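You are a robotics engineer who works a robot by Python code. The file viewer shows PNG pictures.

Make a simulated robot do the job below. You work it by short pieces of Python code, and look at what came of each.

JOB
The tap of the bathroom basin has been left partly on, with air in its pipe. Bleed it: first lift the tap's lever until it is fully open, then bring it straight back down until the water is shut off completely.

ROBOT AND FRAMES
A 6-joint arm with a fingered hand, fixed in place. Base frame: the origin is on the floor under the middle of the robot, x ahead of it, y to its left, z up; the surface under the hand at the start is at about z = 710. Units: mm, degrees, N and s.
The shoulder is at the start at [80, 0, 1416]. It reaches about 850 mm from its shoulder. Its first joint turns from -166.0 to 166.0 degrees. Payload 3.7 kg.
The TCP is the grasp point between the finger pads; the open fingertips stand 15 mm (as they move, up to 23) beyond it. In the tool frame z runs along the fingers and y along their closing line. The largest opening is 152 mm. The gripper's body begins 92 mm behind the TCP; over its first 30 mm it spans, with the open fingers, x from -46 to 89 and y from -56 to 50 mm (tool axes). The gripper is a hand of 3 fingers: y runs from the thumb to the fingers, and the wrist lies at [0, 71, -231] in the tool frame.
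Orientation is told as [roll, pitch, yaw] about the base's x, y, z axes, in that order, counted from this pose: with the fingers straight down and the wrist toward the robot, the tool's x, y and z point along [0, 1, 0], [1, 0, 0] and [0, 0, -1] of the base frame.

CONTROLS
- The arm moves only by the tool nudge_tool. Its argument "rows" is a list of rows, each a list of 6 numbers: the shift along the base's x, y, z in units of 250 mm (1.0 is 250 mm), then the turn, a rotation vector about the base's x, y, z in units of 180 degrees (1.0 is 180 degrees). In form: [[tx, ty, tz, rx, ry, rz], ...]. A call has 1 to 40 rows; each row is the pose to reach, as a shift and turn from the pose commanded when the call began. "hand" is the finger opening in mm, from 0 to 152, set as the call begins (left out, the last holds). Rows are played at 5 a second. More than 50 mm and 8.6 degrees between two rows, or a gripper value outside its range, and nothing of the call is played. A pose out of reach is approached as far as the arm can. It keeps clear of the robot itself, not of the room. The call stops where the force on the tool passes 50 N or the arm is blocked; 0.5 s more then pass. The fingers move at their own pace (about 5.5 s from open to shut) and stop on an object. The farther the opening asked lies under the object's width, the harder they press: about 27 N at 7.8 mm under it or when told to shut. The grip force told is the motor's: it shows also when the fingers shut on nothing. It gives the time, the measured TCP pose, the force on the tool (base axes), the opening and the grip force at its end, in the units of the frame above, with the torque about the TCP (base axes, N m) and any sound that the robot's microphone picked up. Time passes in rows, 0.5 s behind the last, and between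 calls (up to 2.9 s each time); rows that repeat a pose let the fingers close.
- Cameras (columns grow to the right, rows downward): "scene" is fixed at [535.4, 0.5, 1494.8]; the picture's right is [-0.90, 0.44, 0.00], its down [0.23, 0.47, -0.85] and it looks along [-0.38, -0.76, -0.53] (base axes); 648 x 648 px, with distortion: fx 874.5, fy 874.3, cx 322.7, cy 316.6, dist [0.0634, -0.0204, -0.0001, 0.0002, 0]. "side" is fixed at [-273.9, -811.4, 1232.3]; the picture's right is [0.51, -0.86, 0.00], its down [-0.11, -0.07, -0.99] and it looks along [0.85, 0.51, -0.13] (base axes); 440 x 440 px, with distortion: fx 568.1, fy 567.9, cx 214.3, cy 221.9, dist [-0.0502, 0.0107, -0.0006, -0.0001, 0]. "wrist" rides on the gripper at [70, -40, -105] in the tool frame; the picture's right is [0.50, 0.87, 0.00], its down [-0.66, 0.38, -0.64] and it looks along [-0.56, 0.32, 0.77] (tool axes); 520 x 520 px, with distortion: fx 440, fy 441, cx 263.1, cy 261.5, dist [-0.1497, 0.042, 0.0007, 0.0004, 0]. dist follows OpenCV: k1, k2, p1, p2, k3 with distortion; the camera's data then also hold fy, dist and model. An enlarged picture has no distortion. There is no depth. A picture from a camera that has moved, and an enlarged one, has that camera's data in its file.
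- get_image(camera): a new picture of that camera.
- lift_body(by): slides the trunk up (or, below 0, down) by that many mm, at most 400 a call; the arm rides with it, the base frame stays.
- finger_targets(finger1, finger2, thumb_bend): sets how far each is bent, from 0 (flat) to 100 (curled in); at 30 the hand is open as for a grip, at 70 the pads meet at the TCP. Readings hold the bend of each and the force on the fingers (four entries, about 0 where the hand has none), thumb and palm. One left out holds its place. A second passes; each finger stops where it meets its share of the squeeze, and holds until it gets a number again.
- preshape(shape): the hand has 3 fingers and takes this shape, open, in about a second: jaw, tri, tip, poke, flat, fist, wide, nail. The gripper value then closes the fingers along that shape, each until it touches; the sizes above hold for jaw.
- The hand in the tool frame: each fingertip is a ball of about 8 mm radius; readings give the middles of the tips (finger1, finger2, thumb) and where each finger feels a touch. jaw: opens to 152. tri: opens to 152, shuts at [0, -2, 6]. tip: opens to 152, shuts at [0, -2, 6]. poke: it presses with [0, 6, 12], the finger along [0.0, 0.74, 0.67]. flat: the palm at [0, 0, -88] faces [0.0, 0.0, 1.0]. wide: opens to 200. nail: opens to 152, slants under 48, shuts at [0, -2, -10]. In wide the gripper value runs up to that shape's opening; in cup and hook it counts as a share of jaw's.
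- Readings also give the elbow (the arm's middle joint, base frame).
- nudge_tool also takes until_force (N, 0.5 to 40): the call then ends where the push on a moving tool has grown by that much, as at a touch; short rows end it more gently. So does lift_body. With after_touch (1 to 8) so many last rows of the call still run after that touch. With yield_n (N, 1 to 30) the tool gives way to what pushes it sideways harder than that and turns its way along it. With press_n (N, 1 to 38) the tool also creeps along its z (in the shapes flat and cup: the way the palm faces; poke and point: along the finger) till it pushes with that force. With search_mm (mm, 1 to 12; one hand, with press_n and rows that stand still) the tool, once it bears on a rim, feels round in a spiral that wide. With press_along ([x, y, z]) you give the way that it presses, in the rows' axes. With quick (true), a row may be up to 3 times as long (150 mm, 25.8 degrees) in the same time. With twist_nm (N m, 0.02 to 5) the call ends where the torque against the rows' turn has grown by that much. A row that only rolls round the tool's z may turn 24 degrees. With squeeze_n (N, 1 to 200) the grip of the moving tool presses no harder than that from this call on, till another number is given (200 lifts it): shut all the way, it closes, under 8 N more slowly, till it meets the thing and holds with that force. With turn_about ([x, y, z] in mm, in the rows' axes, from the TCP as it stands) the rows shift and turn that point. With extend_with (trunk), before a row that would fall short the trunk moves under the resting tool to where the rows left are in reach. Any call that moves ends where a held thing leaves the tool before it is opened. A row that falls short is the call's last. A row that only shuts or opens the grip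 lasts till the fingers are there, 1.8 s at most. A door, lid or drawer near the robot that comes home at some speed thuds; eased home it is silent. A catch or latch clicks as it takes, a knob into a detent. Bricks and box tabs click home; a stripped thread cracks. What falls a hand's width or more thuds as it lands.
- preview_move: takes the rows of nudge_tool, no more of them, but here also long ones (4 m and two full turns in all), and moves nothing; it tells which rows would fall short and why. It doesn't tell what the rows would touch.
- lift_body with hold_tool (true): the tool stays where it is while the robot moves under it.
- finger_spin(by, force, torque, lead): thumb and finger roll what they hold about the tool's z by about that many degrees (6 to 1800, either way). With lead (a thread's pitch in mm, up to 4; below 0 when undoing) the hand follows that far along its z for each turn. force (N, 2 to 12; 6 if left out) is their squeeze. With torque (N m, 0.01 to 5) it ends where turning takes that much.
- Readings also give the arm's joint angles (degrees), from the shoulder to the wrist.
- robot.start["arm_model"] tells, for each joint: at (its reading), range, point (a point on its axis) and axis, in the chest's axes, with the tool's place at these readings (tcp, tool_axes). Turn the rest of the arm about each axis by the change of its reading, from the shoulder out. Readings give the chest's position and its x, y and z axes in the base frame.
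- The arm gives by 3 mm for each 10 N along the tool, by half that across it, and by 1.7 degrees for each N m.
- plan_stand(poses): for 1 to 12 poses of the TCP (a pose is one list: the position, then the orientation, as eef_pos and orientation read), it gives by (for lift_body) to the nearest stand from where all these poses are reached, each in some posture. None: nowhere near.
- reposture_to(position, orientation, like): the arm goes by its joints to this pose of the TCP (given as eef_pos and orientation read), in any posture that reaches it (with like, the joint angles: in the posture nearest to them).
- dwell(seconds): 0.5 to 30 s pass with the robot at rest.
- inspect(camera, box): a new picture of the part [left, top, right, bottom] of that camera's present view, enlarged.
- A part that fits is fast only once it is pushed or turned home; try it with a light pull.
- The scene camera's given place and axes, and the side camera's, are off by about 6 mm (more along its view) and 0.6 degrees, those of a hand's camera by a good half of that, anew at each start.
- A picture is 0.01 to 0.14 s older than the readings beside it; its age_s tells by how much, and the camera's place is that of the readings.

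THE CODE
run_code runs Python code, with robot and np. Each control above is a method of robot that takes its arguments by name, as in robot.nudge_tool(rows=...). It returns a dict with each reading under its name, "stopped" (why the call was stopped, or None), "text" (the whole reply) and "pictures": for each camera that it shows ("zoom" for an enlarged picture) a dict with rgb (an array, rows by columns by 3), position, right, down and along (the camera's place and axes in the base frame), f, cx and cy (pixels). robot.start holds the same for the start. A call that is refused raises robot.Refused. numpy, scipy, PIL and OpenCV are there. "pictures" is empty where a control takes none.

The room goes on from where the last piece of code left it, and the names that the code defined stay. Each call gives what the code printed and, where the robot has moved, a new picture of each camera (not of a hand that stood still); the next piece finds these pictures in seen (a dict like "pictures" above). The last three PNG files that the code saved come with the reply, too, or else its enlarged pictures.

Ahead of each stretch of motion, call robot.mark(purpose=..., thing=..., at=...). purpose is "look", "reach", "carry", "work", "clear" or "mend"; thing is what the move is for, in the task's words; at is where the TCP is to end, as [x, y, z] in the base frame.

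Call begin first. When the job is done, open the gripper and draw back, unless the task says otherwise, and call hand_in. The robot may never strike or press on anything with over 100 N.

Request:
begin()

```text
The code runs in /workdir/runs/start0.
t: 0.0
eef_pos: [240.0, -549.8, 1125.2]
orientation: [-0.1, 0.0, 0.0]
wrist_force: [-0.2, 0.2, -0.2]
moment: [0.0, -0.02, -0.02]
width: 152.0
finger_force: 0.1
shape: jaw
bend: [30.0, 30.0, 30.0]
finger forces: [0.0, 0.0, 0.0, 0.0, 0.0, 0.1]
fingertips: [[73.1, 41.4, 4.9], [-73.2, 42.4, 5.9], [0.7, -84.8, 5.6]]
joint angles: [67.2, 70.2, 0.0, 32.4, -40.5, -114.2, -80.6]
elbow: [209.1, -305.0, 1332.3]
trunk travel left (down, up): [-776.0, 64.0]
chest position: [0.9, 0.0, 1415.6]
chest axes: [[1.0, 0.0, 0.0], [0.0, 1.0, 0.0002], [0.0, -0.0002, 1.0]]
at 0 s; pictures: scene, wrist, side
```

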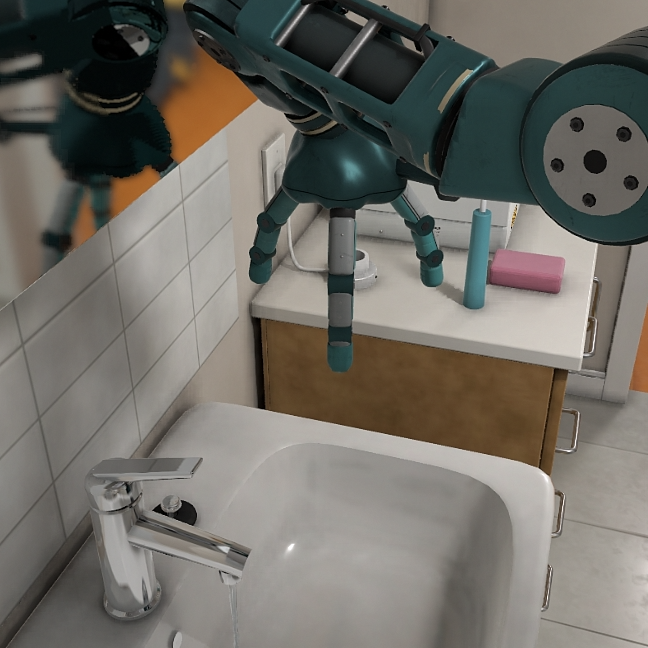

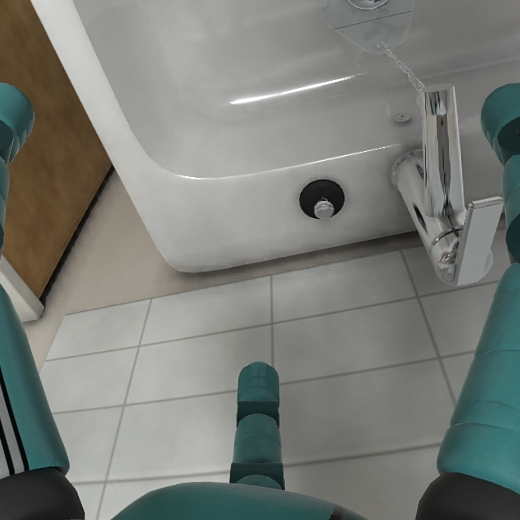

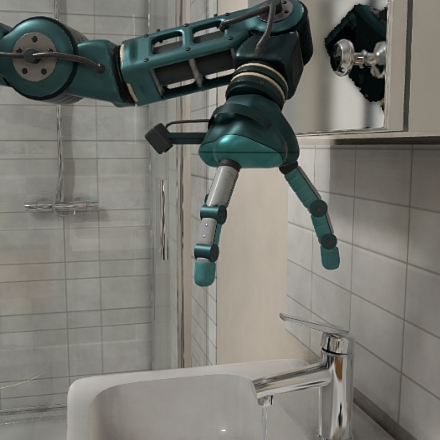

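```python
from PIL import Image
s=robot.start
print(s.keys())
print(s['arm_model'])
for k,p in s['pictures'].items():
    print(k,{a:(b if a!='rgb' else b.shape) for a,b in p.items()})
z1=robot.inspect(camera='scene',box=[60,420,280,640])['pictures']['zoom']
z2=robot.inspect(camera='side',box=[240,290,390,440])['pictures']['zoom']
z3=robot.inspect(camera='wrist',box=[300,70,520,290])['pictures']['zoom']
for z in (z1,z2,z3): print({a:(b if a!='rgb' else b.shape) for a,b in z.items()})
```

```text
dict_keys(['stopped', 'text', 't', 'eef_pos', 'orientation', 'wrist_force', 'moment', 'width', 'finger_force', 'shape', 'bend', 'finger forces', 'fingertips', 'joint angles', 'elbow', 'trunk travel left (down, up)', 'chest position', 'chest axes', 'pictures', 'arm_model'])
{'at': [67.24, 70.2, 0.0, 32.39, -40.52, -114.18, -80.59], 'range': [[-164.0, 164.0], [-66.0, 124.0], [0.0, 0.0], [2.0, 147.0], [-164.0, 164.0], [-115.0, 55.0], [-172.0, 172.0]], 'point': [[80.0, 0.3, 98.3], [80.0, 0.3, 0.1], [117.3, -88.5, -34.6], [208.8, -306.8, -82.5], [243.4, -389.2, -98.5], [310.6, -549.4, -59.7], [265.6, -549.4, -113.3]], 'axis': [[0.0, -0.0002, -1.0], [-0.9222, -0.3868, 0.0001], [0.0, 0.0, 0.0], [-0.9222, -0.3868, 0.0001], [0.3775, -0.9, 0.2181], [-0.7558, -0.1634, 0.6341], [-0.6427, -0.0002, -0.7661]], 'slides': [False, False, False, False, False, False, False], 'tcp': [239.9, -549.4, -290.2], 'tool_axes': [[0.0, 1.0, -0.0002], [1.0, 0.0, 0.0001], [0.0001, -0.0002, -1.0]]}
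scene {'position': array([5.3540e+02, 5.0000e-01, 1.4948e+03]), 'right': array([-0.8961,  0.4438,  0.    ]), 'down': array([ 0.2349,  0.4742, -0.8485]), 'along': array([-0.3766, -0.7604, -0.5292]), 'f': 874.5, 'cx': 322.7, 'cy': 316.6, 'fy': 874.3, 'dist': array([ 0.0634, -0.0204, -0.0001,  0.0002,  0.    ]), 'model': 'radial', 'age_s': 0.051, 'rgb': (648, 648, 3)}
wrist {'position': array([ 199.6, -480.9, 1231.6]), 'right': array([8.665e-01, 4.990e-01, 7.000e-04]), 'down': array([ 0.3813, -0.6629,  0.6444]), 'along': array([ 0.322 , -0.5582, -0.7647]), 'f': 440.0, 'cx': 263.1, 'cy': 261.5, 'fy': 441.0, 'dist': array([-0.1497,  0.042 ,  0.0007,  0.0004,  0.    ]), 'model': 'radial', 'age_s': 0.046, 'rgb': (520, 520, 3)}
side {'position': array([-273.9, -811.4, 1232.3]), 'right': array([ 0.5136, -0.8581,  0.    ]), 'down': array([-0.1115, -0.0667, -0.9915]), 'along': array([ 0.8508,  0.5092, -0.1299]), 'f': 568.1, 'cx': 214.3, 'cy': 221.9, 'fy': 567.9, 'dist': array([-0.0502,  0.0107, -0.0006, -0.0001,  0.    ]), 'model': 'radial', 'age_s': 0.036, 'rgb': (440, 440, 3)}
{'position': array([5.3540e+02, 5.0000e-01, 1.4948e+03]), 'right': array([-0.8961,  0.4438,  0.    ]), 'down': array([ 0.2349,  0.4742, -0.8485]), 'along': array([-0.3766, -0.7604, -0.5292]), 'f': 2590.2, 'cx': 773.4, 'cy': -303.6, 'age_s': 0.043, 'rgb': (648, 648, 3)}
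{'position': array([-273.9, -811.4, 1232.3]), 'right': array([ 0.5136, -0.8581,  0.    ]), 'down': array([-0.1115, -0.0667, -0.9915]), 'along': array([ 0.8508,  0.5092, -0.1299]), 'f': 1636.0, 'cx': -73.4, 'cy': -196.5, 'age_s': 0.045, 'rgb': (440, 440, 3)}
{'position': array([ 199.6, -480.9, 1231.6]), 'right': array([8.665e-01, 4.990e-01, 7.000e-04]), 'down': array([ 0.3812, -0.6629,  0.6444]), 'along': array([ 0.322 , -0.5582, -0.7646]), 'f': 948.2, 'cx': -79.7, 'cy': 451.1, 'age_s': 0.042, 'rgb': (520, 520, 3)}
at 3 s; pictures: 002_zoom.png, 003_zoom.png, 004_zoom.png
```

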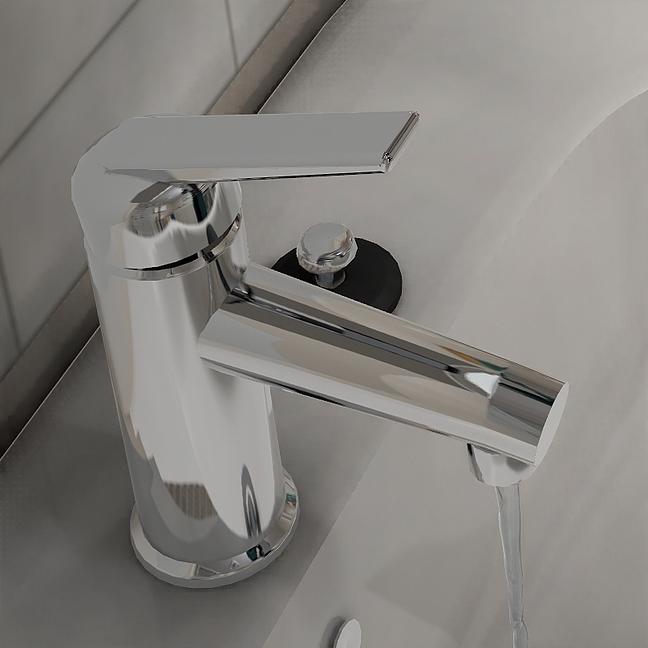

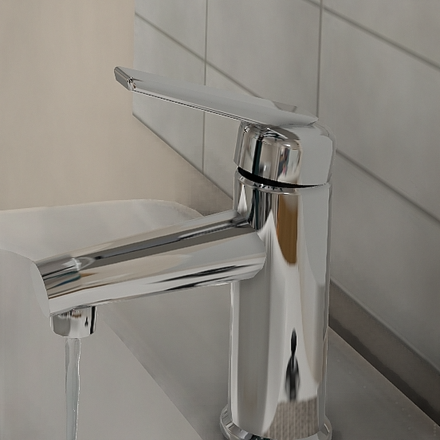

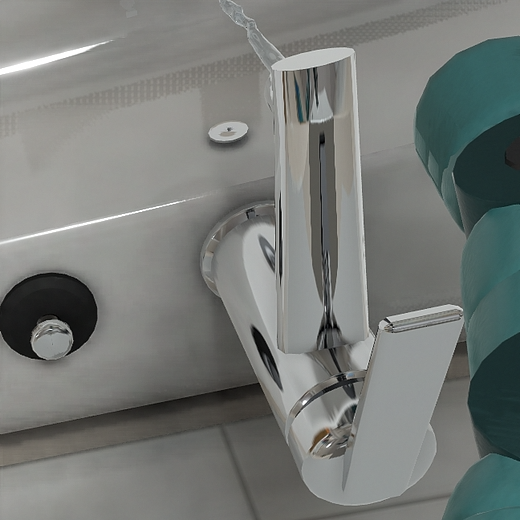

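```python
a1=robot.inspect(camera='scene',box=[78,425,208,555])['pictures']['zoom']
a2=robot.inspect(camera='side',box=[272,295,362,385])['pictures']['zoom']
a3=robot.inspect(camera='wrist',box=[410,185,520,295])['pictures']['zoom']
for z in (a1,a2,a3): print({a:(b if a!='rgb' else b.shape) for a,b in z.items()})
for i,z in enumerate((a1,a2,a3)):
    im=Image.fromarray(z['rgb']); im=im.resize((im.width*2,im.height*2),Image.LANCZOS); im.save(f'a{i}.png')
```

```text
{'position': array([5.3540e+02, 5.0000e-01, 1.4948e+03]), 'right': array([-0.8961,  0.4438,  0.    ]), 'down': array([ 0.2349,  0.4742, -0.8485]), 'along': array([-0.3766, -0.7604, -0.5292]), 'f': 4380.0, 'cx': 1219.0, 'cy': -540.2, 'age_s': 0.028, 'rgb': (648, 648, 3)}
{'position': array([-273.9, -811.4, 1232.3]), 'right': array([ 0.5136, -0.8581,  0.    ]), 'down': array([-0.1115, -0.0667, -0.9915]), 'along': array([ 0.8508,  0.5092, -0.1299]), 'f': 2738.1, 'cx': -278.1, 'cy': -353.1, 'age_s': 0.02, 'rgb': (440, 440, 3)}
{'position': array([ 199.6, -480.9, 1231.6]), 'right': array([8.665e-01, 4.990e-01, 7.000e-04]), 'down': array([ 0.3812, -0.6629,  0.6444]), 'along': array([ 0.322 , -0.5582, -0.7646]), 'f': 1869.8, 'cx': -634.8, 'cy': 357.3, 'age_s': 0.037, 'rgb': (520, 520, 3)}
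at 6 s; pictures: a0.png, a1.png, a2.png
```

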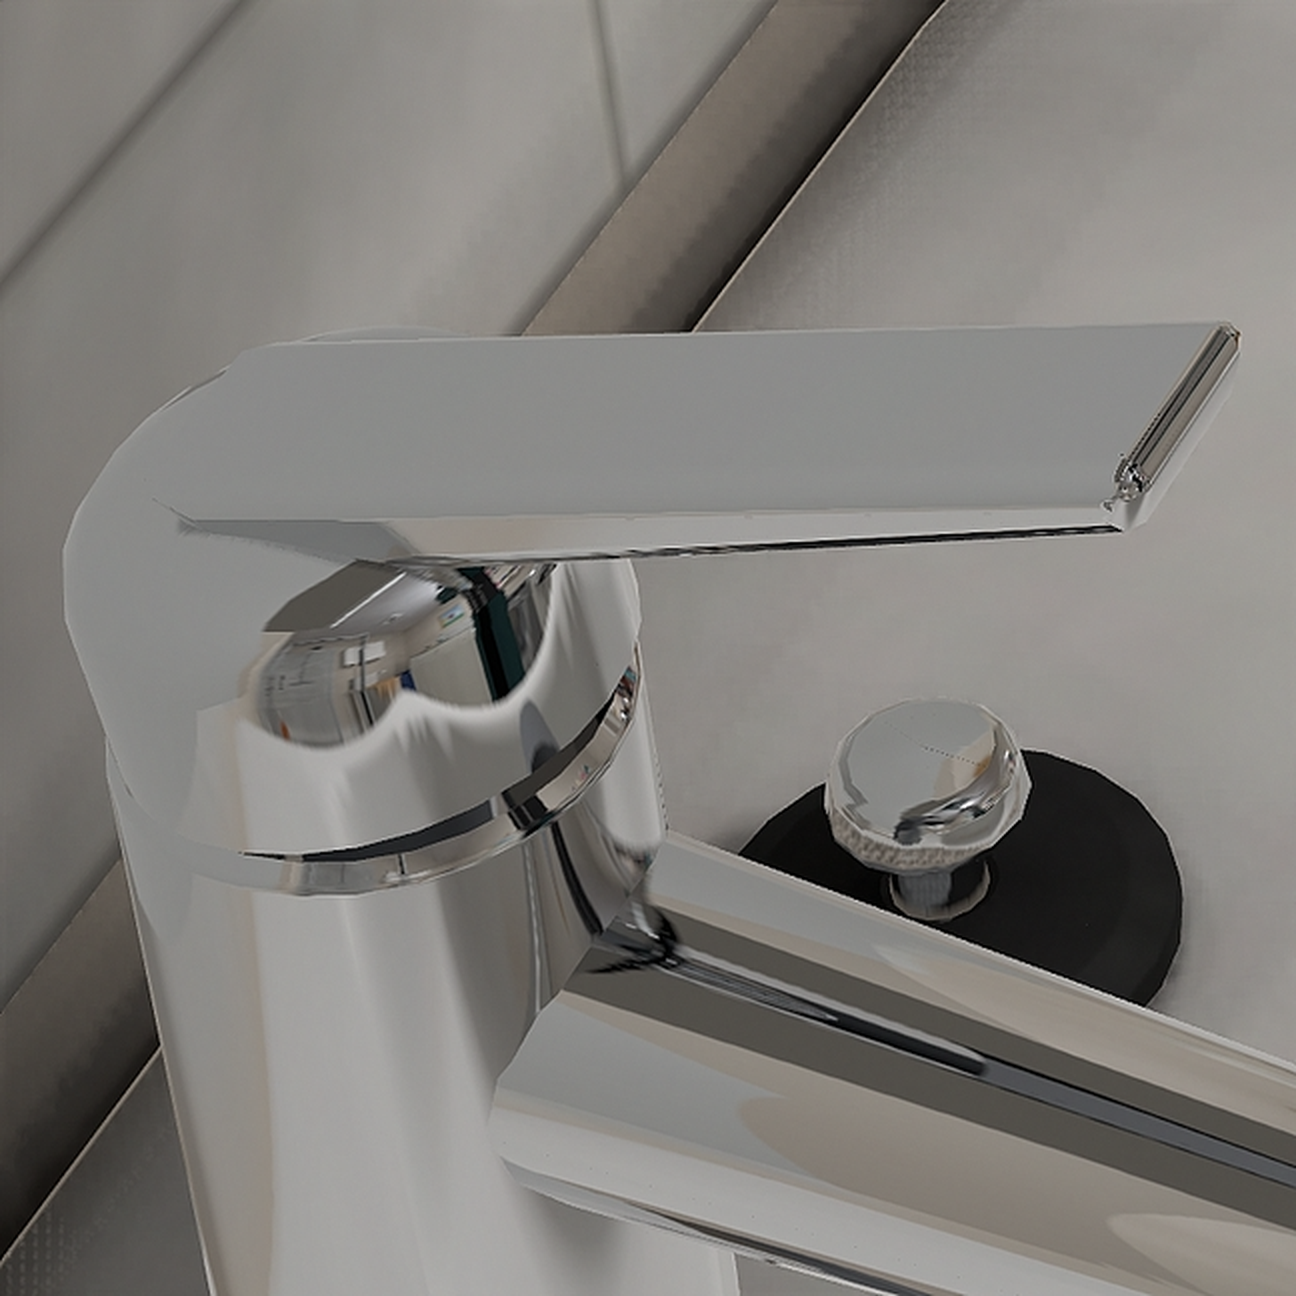

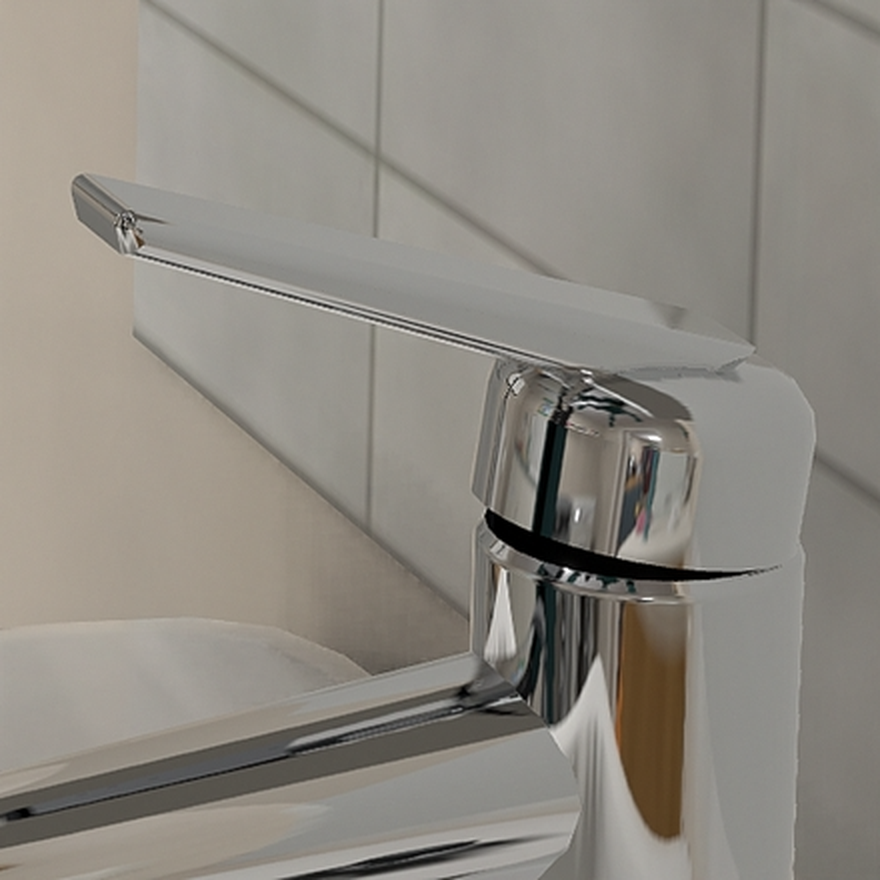

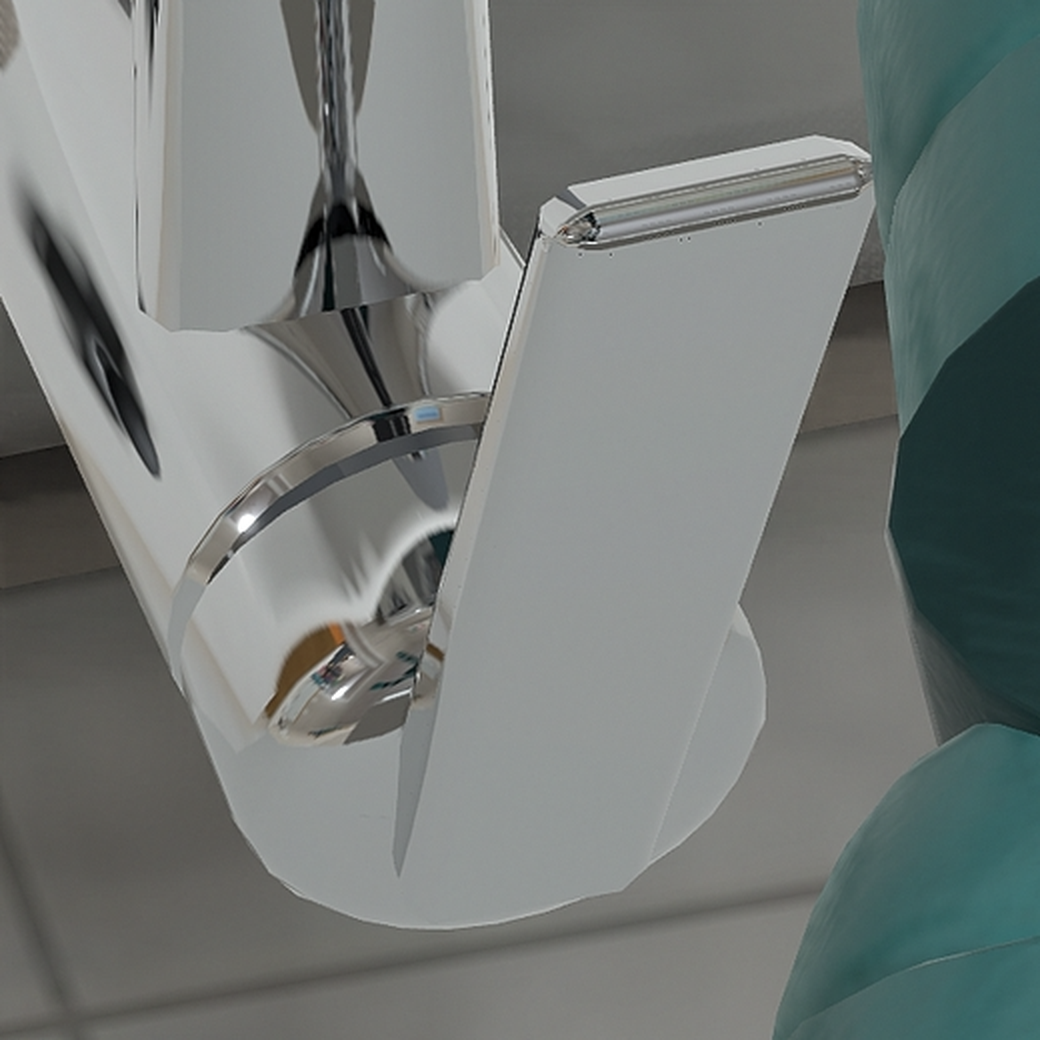

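```python
import cv2
np.set_printoptions(precision=2,suppress=True)
def ray(p,u,v):
    if 'dist' in p and p.get('dist') is not None:
        K=np.array([[p['f'],0,p['cx']],[0,p.get('fy',p['f']),p['cy']],[0,0,1]])
        x,y=cv2.undistortPoints(np.array([[[u,v]]],float),K,np.array(p['dist']))[0,0]
    else:
        x,y=(u-p['cx'])/p['f'],(v-p['cy'])/p['f']
    d=np.array(p['along'])+x*np.array(p['right'])+y*np.array(p['down'])
    return np.array(p['position'],float),d/np.linalg.norm(d)
def tri(*obs):
    A=np.zeros((3,3));b=np.zeros(3);R=[ray(*o) for o in obs]
    for o,d in R:
        M=np.eye(3)-np.outer(d,d);A+=M;b+=M@o
    X=np.linalg.solve(A,b)
    return X,[ (np.eye(3)-np.outer(d,d))@(o-X) for o,d in R]
def proj(p,X):
    X=np.array(X,float)-p['position'];x,y,z=X@p['right'],X@p['down'],X@p['along'];x/=z;y/=z
    if p.get('dist') is not None:
        k1,k2,p1,p2,k3=p['dist'];r=x*x+y*y;c=1+k1*r+k2*r*r+k3*r**3
        x,y=x*c+2*p1*x*y+p2*(r+2*x*x),y*c+p1*(r+2*y*y)+2*p2*x*y
    return np.array([p['f']*x+p['cx'],p.get('fy',p['f'])*y+p['cy']])
print('tip+y',tri((a1,1125/2,497/2),(a2,78/2,188/2),(a3,868/2,168/2)))
print('tip-y',tri((a1,1232/2,333/2),(a2,126/2,225/2),(a3,560/2,232/2)))
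print('root-y',tri((a1,245/2,352/2),(a2,755/2,348/2),(a3,399/2,878/2)))
print('root+y',tri((a1,165/2,512/2),(a3,650/2,862/2)))
print('spout end',tri((z1,553,425),(z3,314,59)))
print('plug top',tri((z1,326,240),(z3,52,343)))
print('aerator',tri((z1,502,470),(z2,73,332)))
print('base',tri((z1,214,515),(z3,255,255)))
```

```text
tip+y (array([ 391.63, -520.31, 1015.53]), [array([ 3.14, -0.6 , -0.27]), array([-2.47,  5.43, -0.12]), array([-0.68, -4.83,  0.39])])
tip-y (array([ 377.14, -533.99, 1016.43]), [array([ 3.54, -0.81, -0.24]), array([-2.53,  5.62, -0.22]), array([-1.01, -4.81,  0.47])])
root-y (array([ 444.14, -597.79,  989.56]), [array([ 5.26, -1.38,  0.75]), array([-1.2 ,  5.36,  1.29]), array([-4.06, -3.97, -2.03])])
root+y (array([ 459.96, -589.8 ,  984.71]), [array([-0.31,  0.52, -0.55]), array([ 0.31, -0.52,  0.55])])
spout end (array([ 359.32, -503.37,  914.72]), [array([-1.09,  1.12, -0.64]), array([ 1.09, -1.12,  0.64])])
plug top (array([ 379.18, -666.99,  854.55]), [array([ 0.06, -0.08,  0.07]), array([-0.06,  0.08, -0.07])])
aerator (array([ 371.79, -505.56,  896.39]), [array([ 1.38, -1.71,  1.08]), array([-1.38,  1.71, -1.08])])
base (array([ 444.96, -590.02,  829.28]), [array([-0.46,  0.56, -0.43]), array([ 0.46, -0.56,  0.43])])
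at 6 s; pictures: none, as the robot has not moved
```

```python
from scipy.spatial.transform import Rotation as Rot
from PIL import ImageDraw
R0=np.array([[0,1,0],[1,0,0],[0,0,-1]],float).T
def Rtool(o): return Rot.from_euler('xyz',o,degrees=True).as_matrix()@R0
def tips(r): return np.array(r['eef_pos'])+np.array(r['fingertips'])@Rtool(r['orientation']).T
T=tips(s);print(T)
b1=robot.inspect(camera='scene',box=[235,190,455,410])['pictures']['zoom']
b2=robot.inspect(camera='side',box=[185,160,355,330])['pictures']['zoom']
b3=robot.get_image(camera='wrist')['pictures']['wrist']
def over(p,pts,name,rad=8,sc=2):
    im=Image.fromarray(p['rgb']); im=im.resize((im.width*sc,im.height*sc),Image.LANCZOS); d=ImageDraw.Draw(im)
    for X in pts:
        u,v=(proj(p,X)+0.5)*sc-0.5; r=rad*p['f']/((np.array(X)-p['position'])@p['along'])*sc
        d.ellipse([u-r,v-r,u+r,v+r],outline='red'); d.ellipse([u-2,v-2,u+2,v+2],fill='yellow')
    im.save(name)
for i,p in enumerate((b1,b2,b3)):
    over(p,T,f'b{i}.png'); print([proj(p,X)*2 for X in T])
```

```text
[[ 281.4  -476.71 1120.17]
 [ 282.4  -623.01 1119.43]
 [ 155.2  -549.11 1119.6 ]]
[array([641.26, 996.01]), array([181.25, 499.67]), array([1174.05,  531.03])]
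[array([142.11, 439.49]), array([772.77, 506.64]), array([124.29, 584.17])]
[array([1069.74,  199.14]), array([529.65, 766.35]), array([-13.09, 196.47])]
at 9 s; pictures: b0.png, b1.png, b2.png
```

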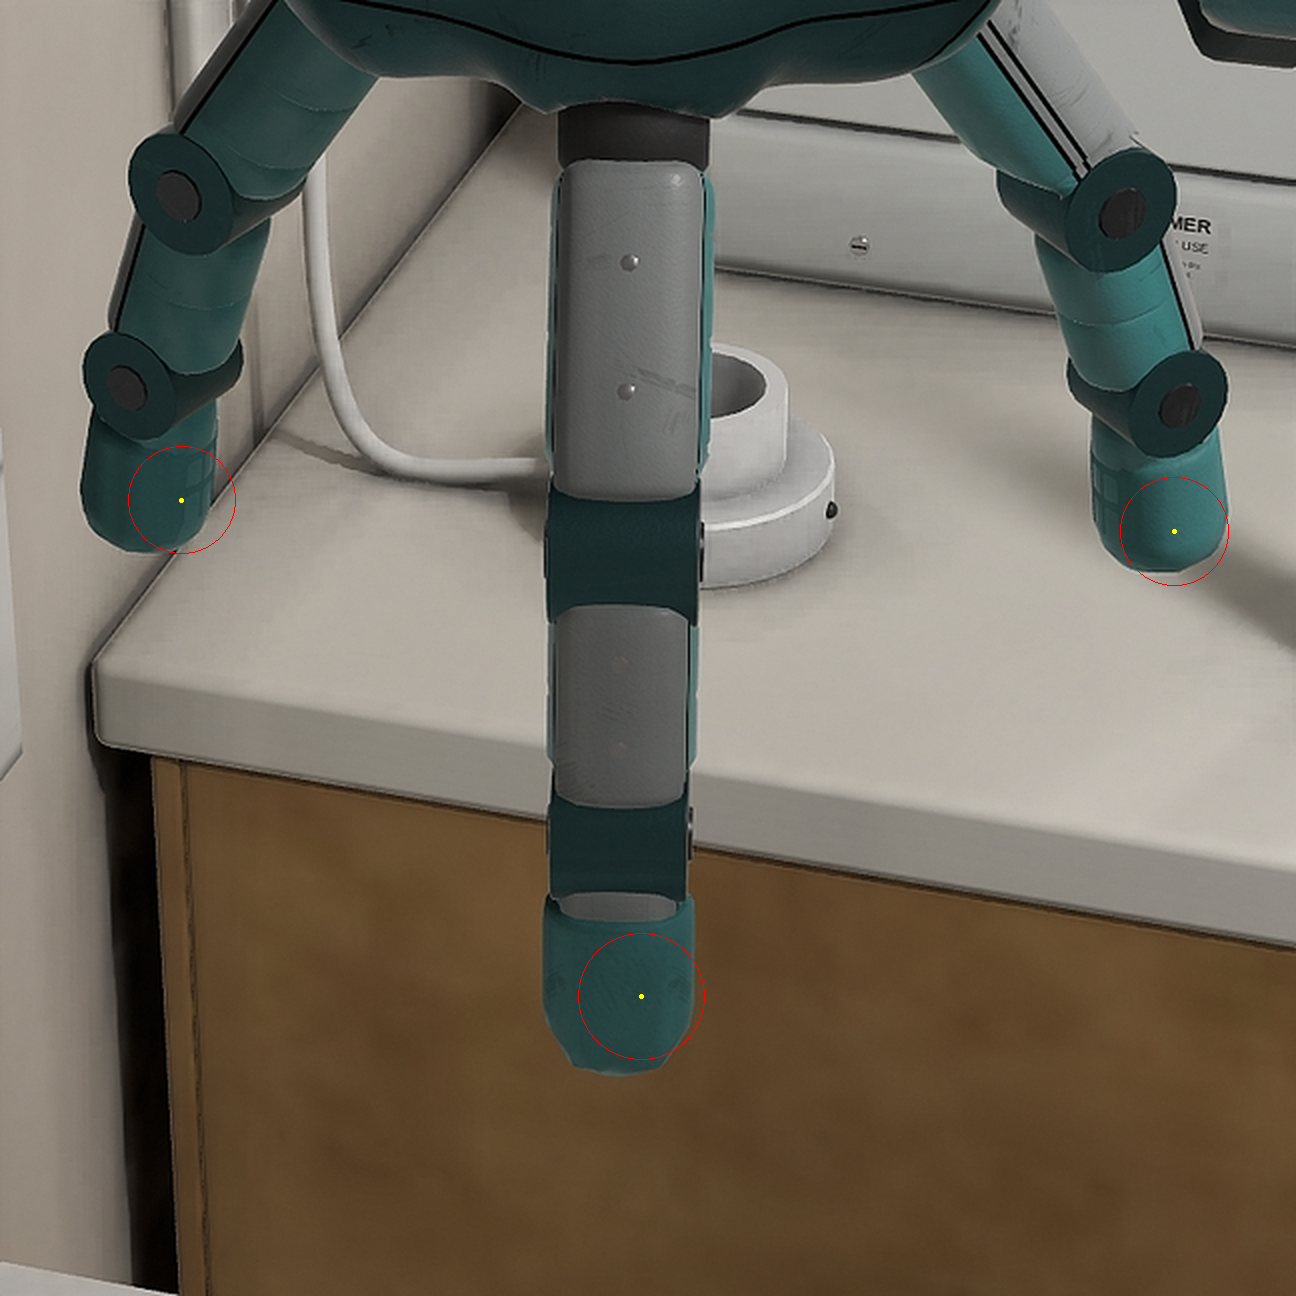

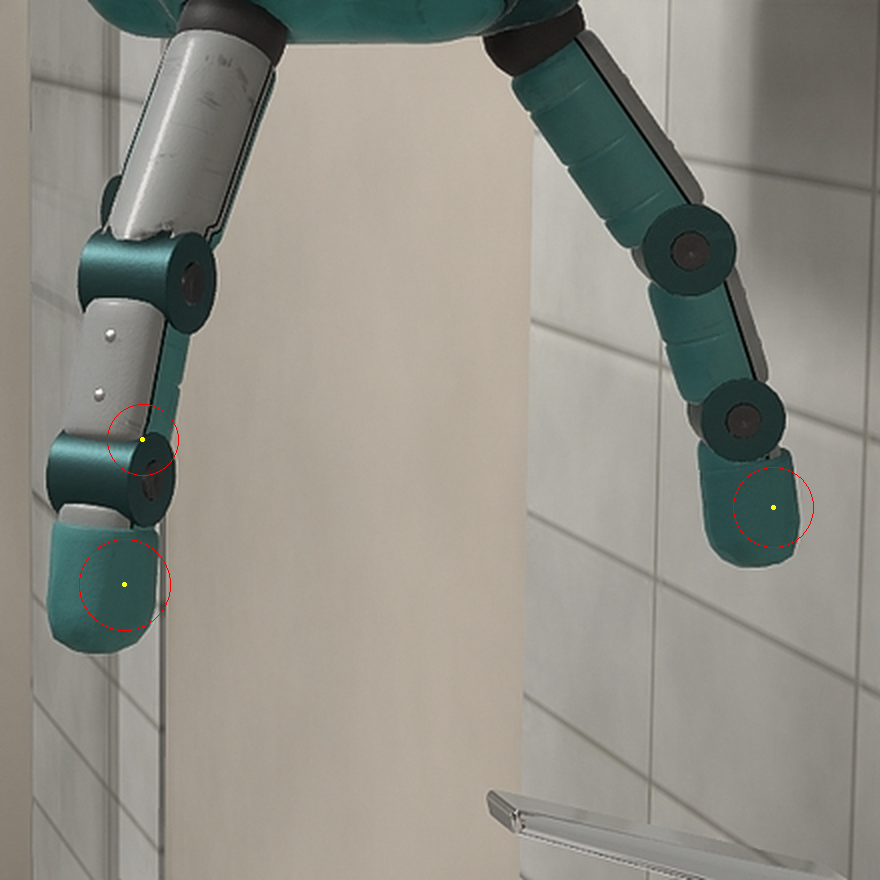

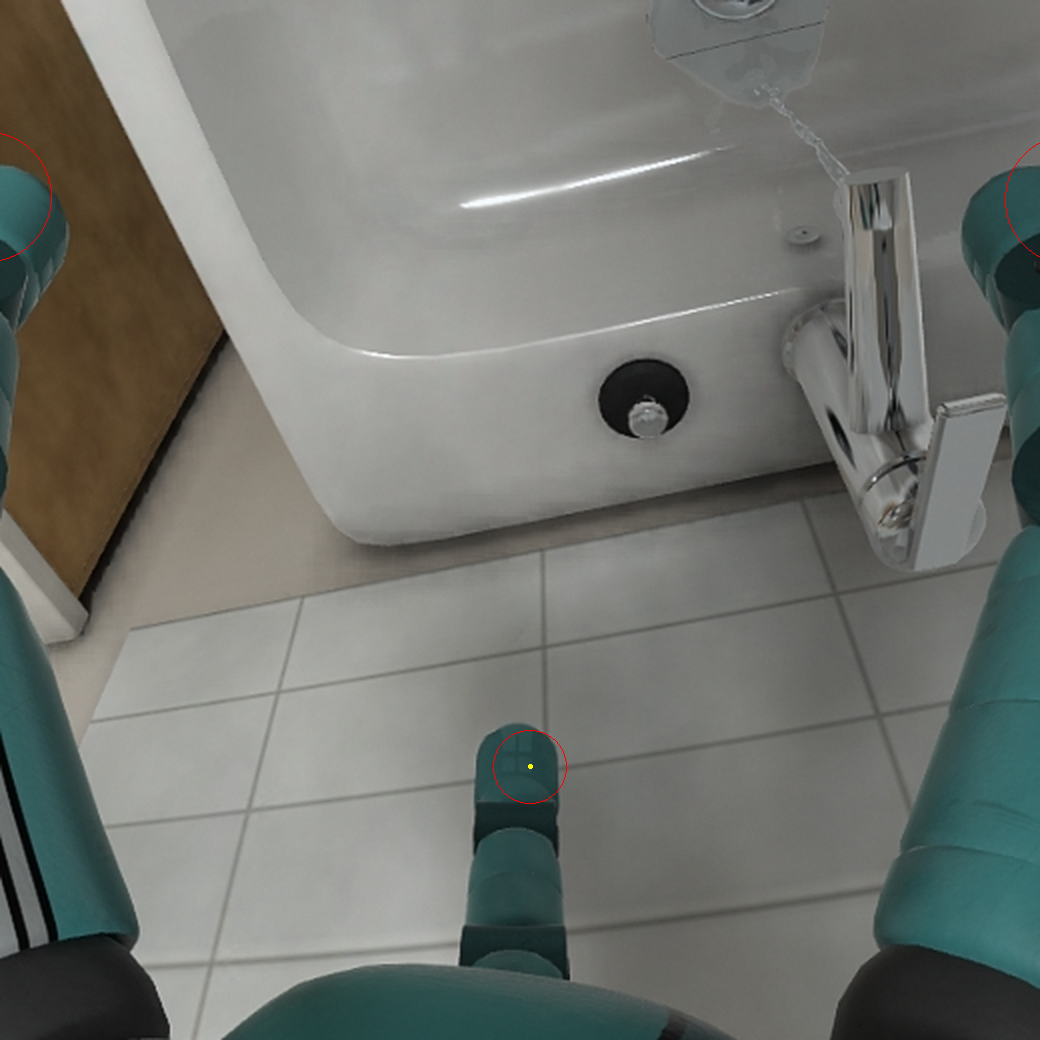

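```python
from scipy.optimize import least_squares
S0,W0,D0=s['pictures']['scene'],s['pictures']['wrist'],s['pictures']['side']
Tn=np.array(s['eef_pos'])+np.array([[73,42,6],[-73,42,6],[0,-84.3,6]])@Rtool(s['orientation']).T
h=lambda u,v:((u+.5)/2-.5,(v+.5)/2-.5)
known=[(0,b1,h(619,1000),Tn[0]),(0,b1,h(147,490),Tn[1]),(0,b1,h(1160,509),Tn[2]),
       (1,b2,h(749,522),Tn[1]),(1,b2,h(103,600),Tn[2]),(2,b3,h(517,764),Tn[1])]
free={'tip+':[(0,a1,h(1125,497)),(1,a2,h(78,188)),(2,a3,h(868,168))],
 'tip-':[(0,a1,h(1232,333)),(1,a2,h(126,225)),(2,a3,h(560,232))],
 'root-':[(1,a2,h(755,348)),(2,a3,h(399,878))],
 'spout':[(0,z1,(553,425)),(2,z3,(314,59))],
 'plug':[(0,z1,(326,240)),(2,z3,(52,343))],
 't0':[(0,S0,(238,316)),(2,b3,h(132,629))],
 't1':[(0,S0,(199,367)),(2,b3,h(302,598))],
 't2':[(0,S0,(140,441)),(2,b3,h(543,551))],
 't3':[(0,S0,(66,539)),(2,b3,h(803,502))]}
def corr(p,c):
    q=dict(p);R=Rot.from_rotvec(np.radians(c[3:])).as_matrix()
    q['position']=np.array(p['position'])+c[:3]
    for k in('right','down','along'):q[k]=R@np.array(p[k])
    return q
names=list(free)
X0=np.array([tri(*[(p,*uv) for _,p,uv in free[n]])[0] for n in names])
def res(x):
    C=x[:18].reshape(3,6);X=x[18:].reshape(-1,3);r=[]
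    def e(i,p,uv,P,sg):
        o,d=ray(corr(p,C[i]),*uv);return (np.eye(3)-np.outer(d,d))@(P-o)/sg
    for i,p,uv,P in known:r+=list(e(i,p,uv,P,0.8))
    for n,P in zip(names,X):
        for i,p,uv in free[n]:r+=list(e(i,p,uv,P,1.2 if n[0]=='t' and n[1]!='i' else 0.6))
    for i,(sp,sr) in enumerate(((4.5,.4),(4.5,.4),(2.5,.25))):r+=list(C[i,:3]/sp)+list(C[i,3:]/sr)
    return np.array(r)
sol=least_squares(res,np.r_[np.zeros(18),X0.ravel()],diff_step=None,x_scale=1)
C=sol.x[:18].reshape(3,6);print(C,sol.cost)
P=dict(zip(names,sol.x[18:].reshape(-1,3)))
for n in names:print(n,P[n])
print(sol.fun)
```

```text
[[-4.61 -9.03 -3.8   0.07 -0.51 -0.54]
 [ 4.17 -1.42  2.77  0.26  0.25 -0.23]
 [-1.63  6.23  3.99 -0.18 -0.14  0.27]] 23.564638606952204
tip+ [ 391.96 -519.02 1017.72]
tip- [ 377.61 -532.72 1018.35]
root- [ 441.01 -596.42  992.47]
spout [ 358.36 -497.99  921.37]
plug [ 377.54 -659.24  862.8 ]
t0 [ 183.23 -957.24  859.29]
t1 [ 270.53 -872.58  857.79]
t2 [ 377.49 -763.63  861.27]
t3 [ 482.48 -658.32  861.66]
[-0.17 -0.1   0.24 -1.34  0.52  0.03  1.09 -0.52 -0.34  0.22  0.19  1.35
 -0.13 -0.01 -0.51  0.11  0.29 -0.3   0.04  0.14 -0.16  0.41 -0.46  0.62
 -0.45  0.32 -0.46 -0.46  0.2  -0.07  0.58 -1.03  0.39 -0.11  0.83 -0.32
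 -0.93  1.3  -1.57  0.93 -1.3   1.57  0.62 -0.65  0.37 -0.62  0.65 -0.37
  0.14 -0.18  0.16 -0.14  0.18 -0.16 -0.13  0.3  -0.38  0.13 -0.3   0.38
  0.05 -0.1   0.12 -0.05  0.1  -0.12 -0.32  0.54 -0.57  0.32 -0.54  0.57
  0.09 -0.15  0.14 -0.09  0.15 -0.14 -1.02 -2.01 -0.84  0.19 -1.27 -1.36
  0.93 -0.32  0.62  0.66  0.62 -0.58 -0.65  2.49  1.6  -0.73 -0.55  1.06]
at 9 s; pictures: none, as the robot has not moved
```

```python
ca=[corr(a1,C[0]),corr(a2,C[1]),corr(a3,C[2])]
print(tri((ca[0],*h(372,715)),(ca[1],*h(639,538))))
u=np.array([-1,1,0])/2**.5; w=np.array([1,1,0])/2**.5; ez=np.array([0,0,1.])
tip=(P['tip+']+P['tip-'])/2
o,d=ray(ca[1],*h(639,538)); A=o+d*((tip-o)@w)/(d@w); print('ring centre',A,'tip rel',(tip-A)@u,(tip-A)[2])
def onplane(p,uv,off=0):
    o,d=ray(p,*uv);X=o+d*((tip+off*w-o)@w)/(d@w);return np.array([(X-A)@u,(X-A)[2]])
for n,uv in (('under tip',(135,255)),('under root',(560,372)),('top tip',(140,215)),('top root',(755,348))):print(n,onplane(ca[1],h(*uv),-10.5))
for n,uv in (('under tip',(1115,530)),('under root',(440,565)),('top tip',(1105,500)),('top root',(190,520))):print(n,onplane(ca[0],h(*uv),10.5))
print('spout top root',onplane(ca[1],h(490,672)))
ring=[A+22.5*(np.cos(t)*u+np.sin(t)*w) for t in np.linspace(0,2*np.pi,48)]
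for i,p in enumerate(ca):over(p,ring+[P['tip+'],P['tip-'],A],f'c{i}.png',rad=0.2)
```

```text
(array([ 442.36, -581.44,  963.39]), [array([ 0.07, -0.09,  0.09]), array([-0.07,  0.09, -0.09])])
ring centre [ 440.76 -581.84  963.89] tip rel 79.16048162564176 54.14614413791719
under tip [79.07 50.29]
under root [17.61 28.8 ]
top tip [78.43 55.68]
top root [-11.31  29.6 ]
under tip [78.02 50.78]
under root [14.93 29.3 ]
top tip [77.45 53.79]
top root [-8.66 27.68]
spout top root [ 22.02 -17.06]
at 9 s; pictures: c0.png, c1.png, c2.png
```

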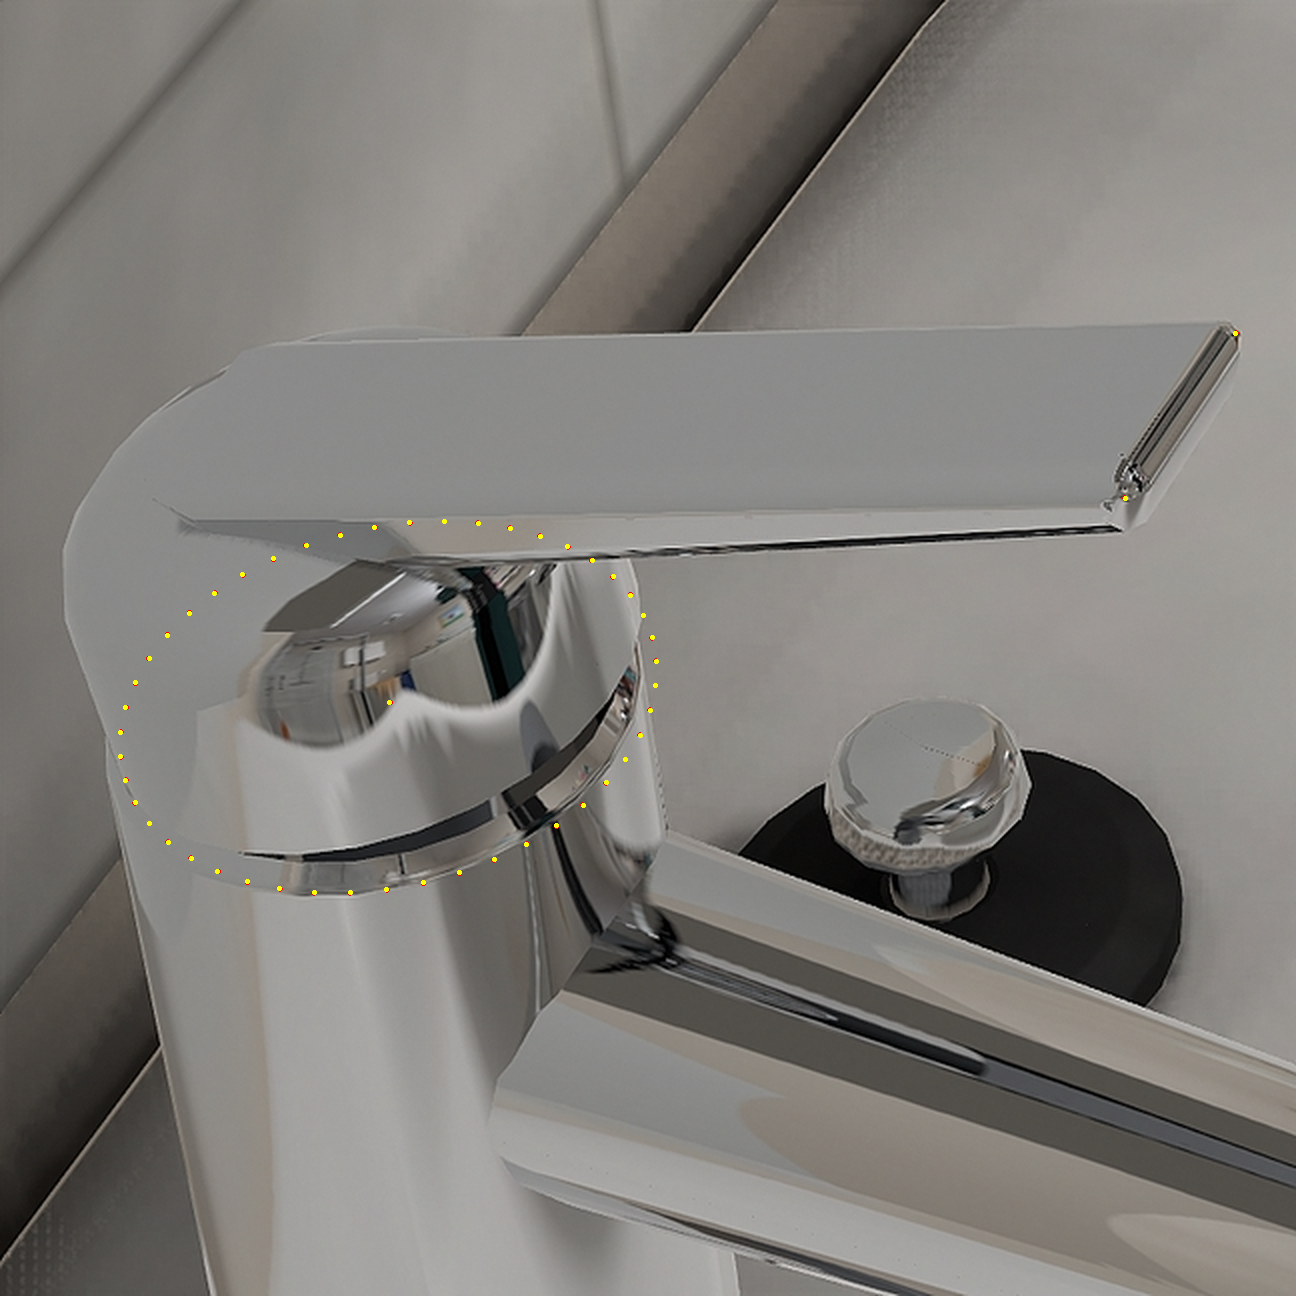

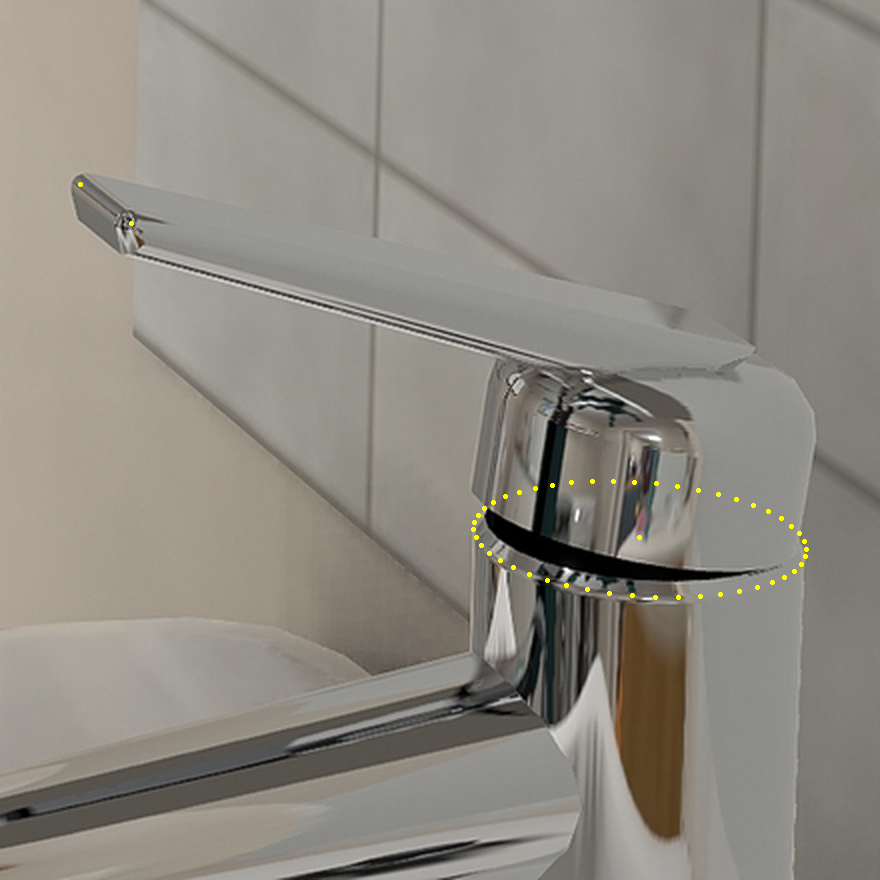

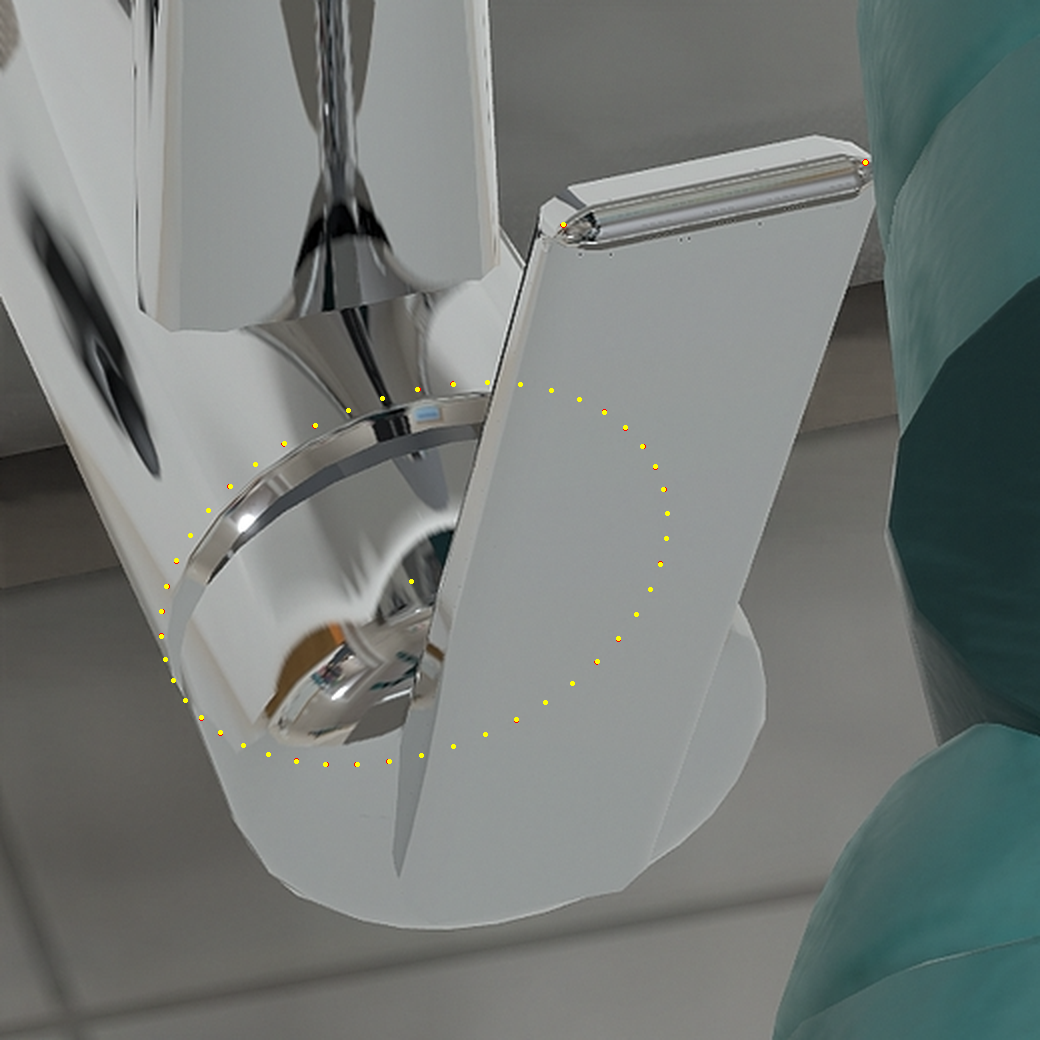

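```python
from scipy.spatial.transform import Slerp
piv=np.array([442,-582,969.]); tipm=np.array([385,-525.8,1016.5])
def Rel(e):
    e=np.radians(e); z=-(np.cos(e)*u+np.sin(e)*ez); y=-np.sin(e)*u+np.cos(e)*ez
    return np.c_[np.cross(y,z),y,z]
Rg=Rel(18); G=tipm+12*Rg[:,2]+3.5*Rg[:,1]; pre=G-45*Rg[:,2]
print(G,pre,Rot.from_matrix(Rg@R0.T).as_euler('xyz',degrees=True))
cp=np.array(s['eef_pos'],float); cR=Rtool(s['orientation'])
def rows(poses,p0=None,Rr=None):
    p0=cp if p0 is None else p0; Rr=cR if Rr is None else Rr
    return [list((p-p0)/250)+list(Rot.from_matrix(R@Rr.T).as_rotvec()/np.pi) for p,R in poses]
def arc(p,R,deg):
    Q=Rot.from_rotvec(np.radians(deg)*np.cross(u,ez)).as_matrix(); return piv+Q@(p-piv),Q@R
N=20; sl=Slerp([0,1],Rot.from_matrix([cR,Rg]))
B=[cp,cp+np.array([15,45,-10]),pre-65*Rg[:,2],pre]
path=[]
for i in range(1,N+1):
    t=i/N; q=0.5*t+0.5*(3*t*t-2*t**3); tr=min(1,t/0.9); qr=0.4*tr+0.6*(3*tr*tr-2*tr**3)
    path.append(((1-q)**3*B[0]+3*(1-q)**2*q*B[1]+3*(1-q)*q*q*B[2]+q**3*B[3],sl(qr).as_matrix()))
obs=np.array([tipm+k*Rg[:,2]+j*w for k in range(0,90,5) for j in(-10,0,10)]+[np.array([442,-582,0])+k*u+ez*(951-k*.165)+j*w for k in range(20,125,5) for j in(-10,0,10)])
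for i,(p,R) in enumerate(path):
    out=[]
    for wd in (max(40,152-27*(i+1)*.2),152):
        r=wd/2+8; pts=[]
        for dx,dy in((.866,.5),(-.866,.5),(0,-1)):
            for rr,zz in((r,14),(r,-14),(32+r*.5,-45),(40,-94)):pts.append([dx*rr,dy*rr,zz])
        pts.append([70,-40,-105]);pts=p+np.array(pts)@R.T
        out.append(round(np.linalg.norm(pts[:,None]-obs,axis=2).min()-10))
    print(i,p,out)
print(robot.preview_move(rows=rows(path+[(G,Rg)]+[arc(G,Rg,a) for a in(8,16,24,30,15,0,-6,-12)]))['text'])
```

```text
[ 393.83 -534.63 1016.12] [ 363.57 -504.37 1030.03] [ -0. -72. -45.]
0 [ 241.41 -545.94 1124.21] [134, 134]
1 [ 243.47 -541.19 1122.63] [132, 133]
2 [ 246.32 -535.7  1120.32] [130, 130]
3 [ 250.05 -529.65 1117.17] [126, 127]
4 [ 254.72 -523.21 1113.13] [122, 123]
5 [ 260.35 -516.64 1108.18] [117, 119]
6 [ 266.9  -510.16 1102.39] [112, 114]
7 [ 274.29 -504.03 1095.88] [106, 108]
8 [ 282.39 -498.51 1088.81] [99, 103]
9 [ 291.02 -493.82 1081.4 ] [92, 98]
10 [ 299.98 -490.17 1073.86] [84, 94]
11 [ 309.07 -487.7  1066.45] [77, 90]
12 [ 318.06 -486.5  1059.38] [69, 78]
13 [ 326.74 -486.59 1052.84] [62, 62]
14 [ 334.91 -487.88 1047.  ] [54, 47]
15 [ 342.42 -490.22 1041.95] [47, 34]
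16 [ 349.13 -493.38 1037.76] [40, 23]
17 [ 354.94 -497.04 1034.41] [33, 14]
18 [ 359.77 -500.83 1031.86] [26, 8]
19 [ 363.57 -504.37 1030.03] [21, 5]
would fall short: row 1, 2, 3, 4, 5, 6, 7, 8, 9, 10, 11, 12, 13, 14, 15, 16, 17, 18, 19, 20, 21, 22, 23 (row 1: joint 5 at its end (1 is at the shoulder); short by 3.0 mm and 1.0 degrees; another posture of the arm reaches the last pose; with extend_with the robot looks for a place from which the rows are in reach)
fingertips at the last pose, as now bent (base frame): [[447.0, -484.0, 1042.0], [344.0, -588.0, 1042.0], [386.0, -527.0, 917.0]]
at 12 s; pictures: scene, wrist, side
```

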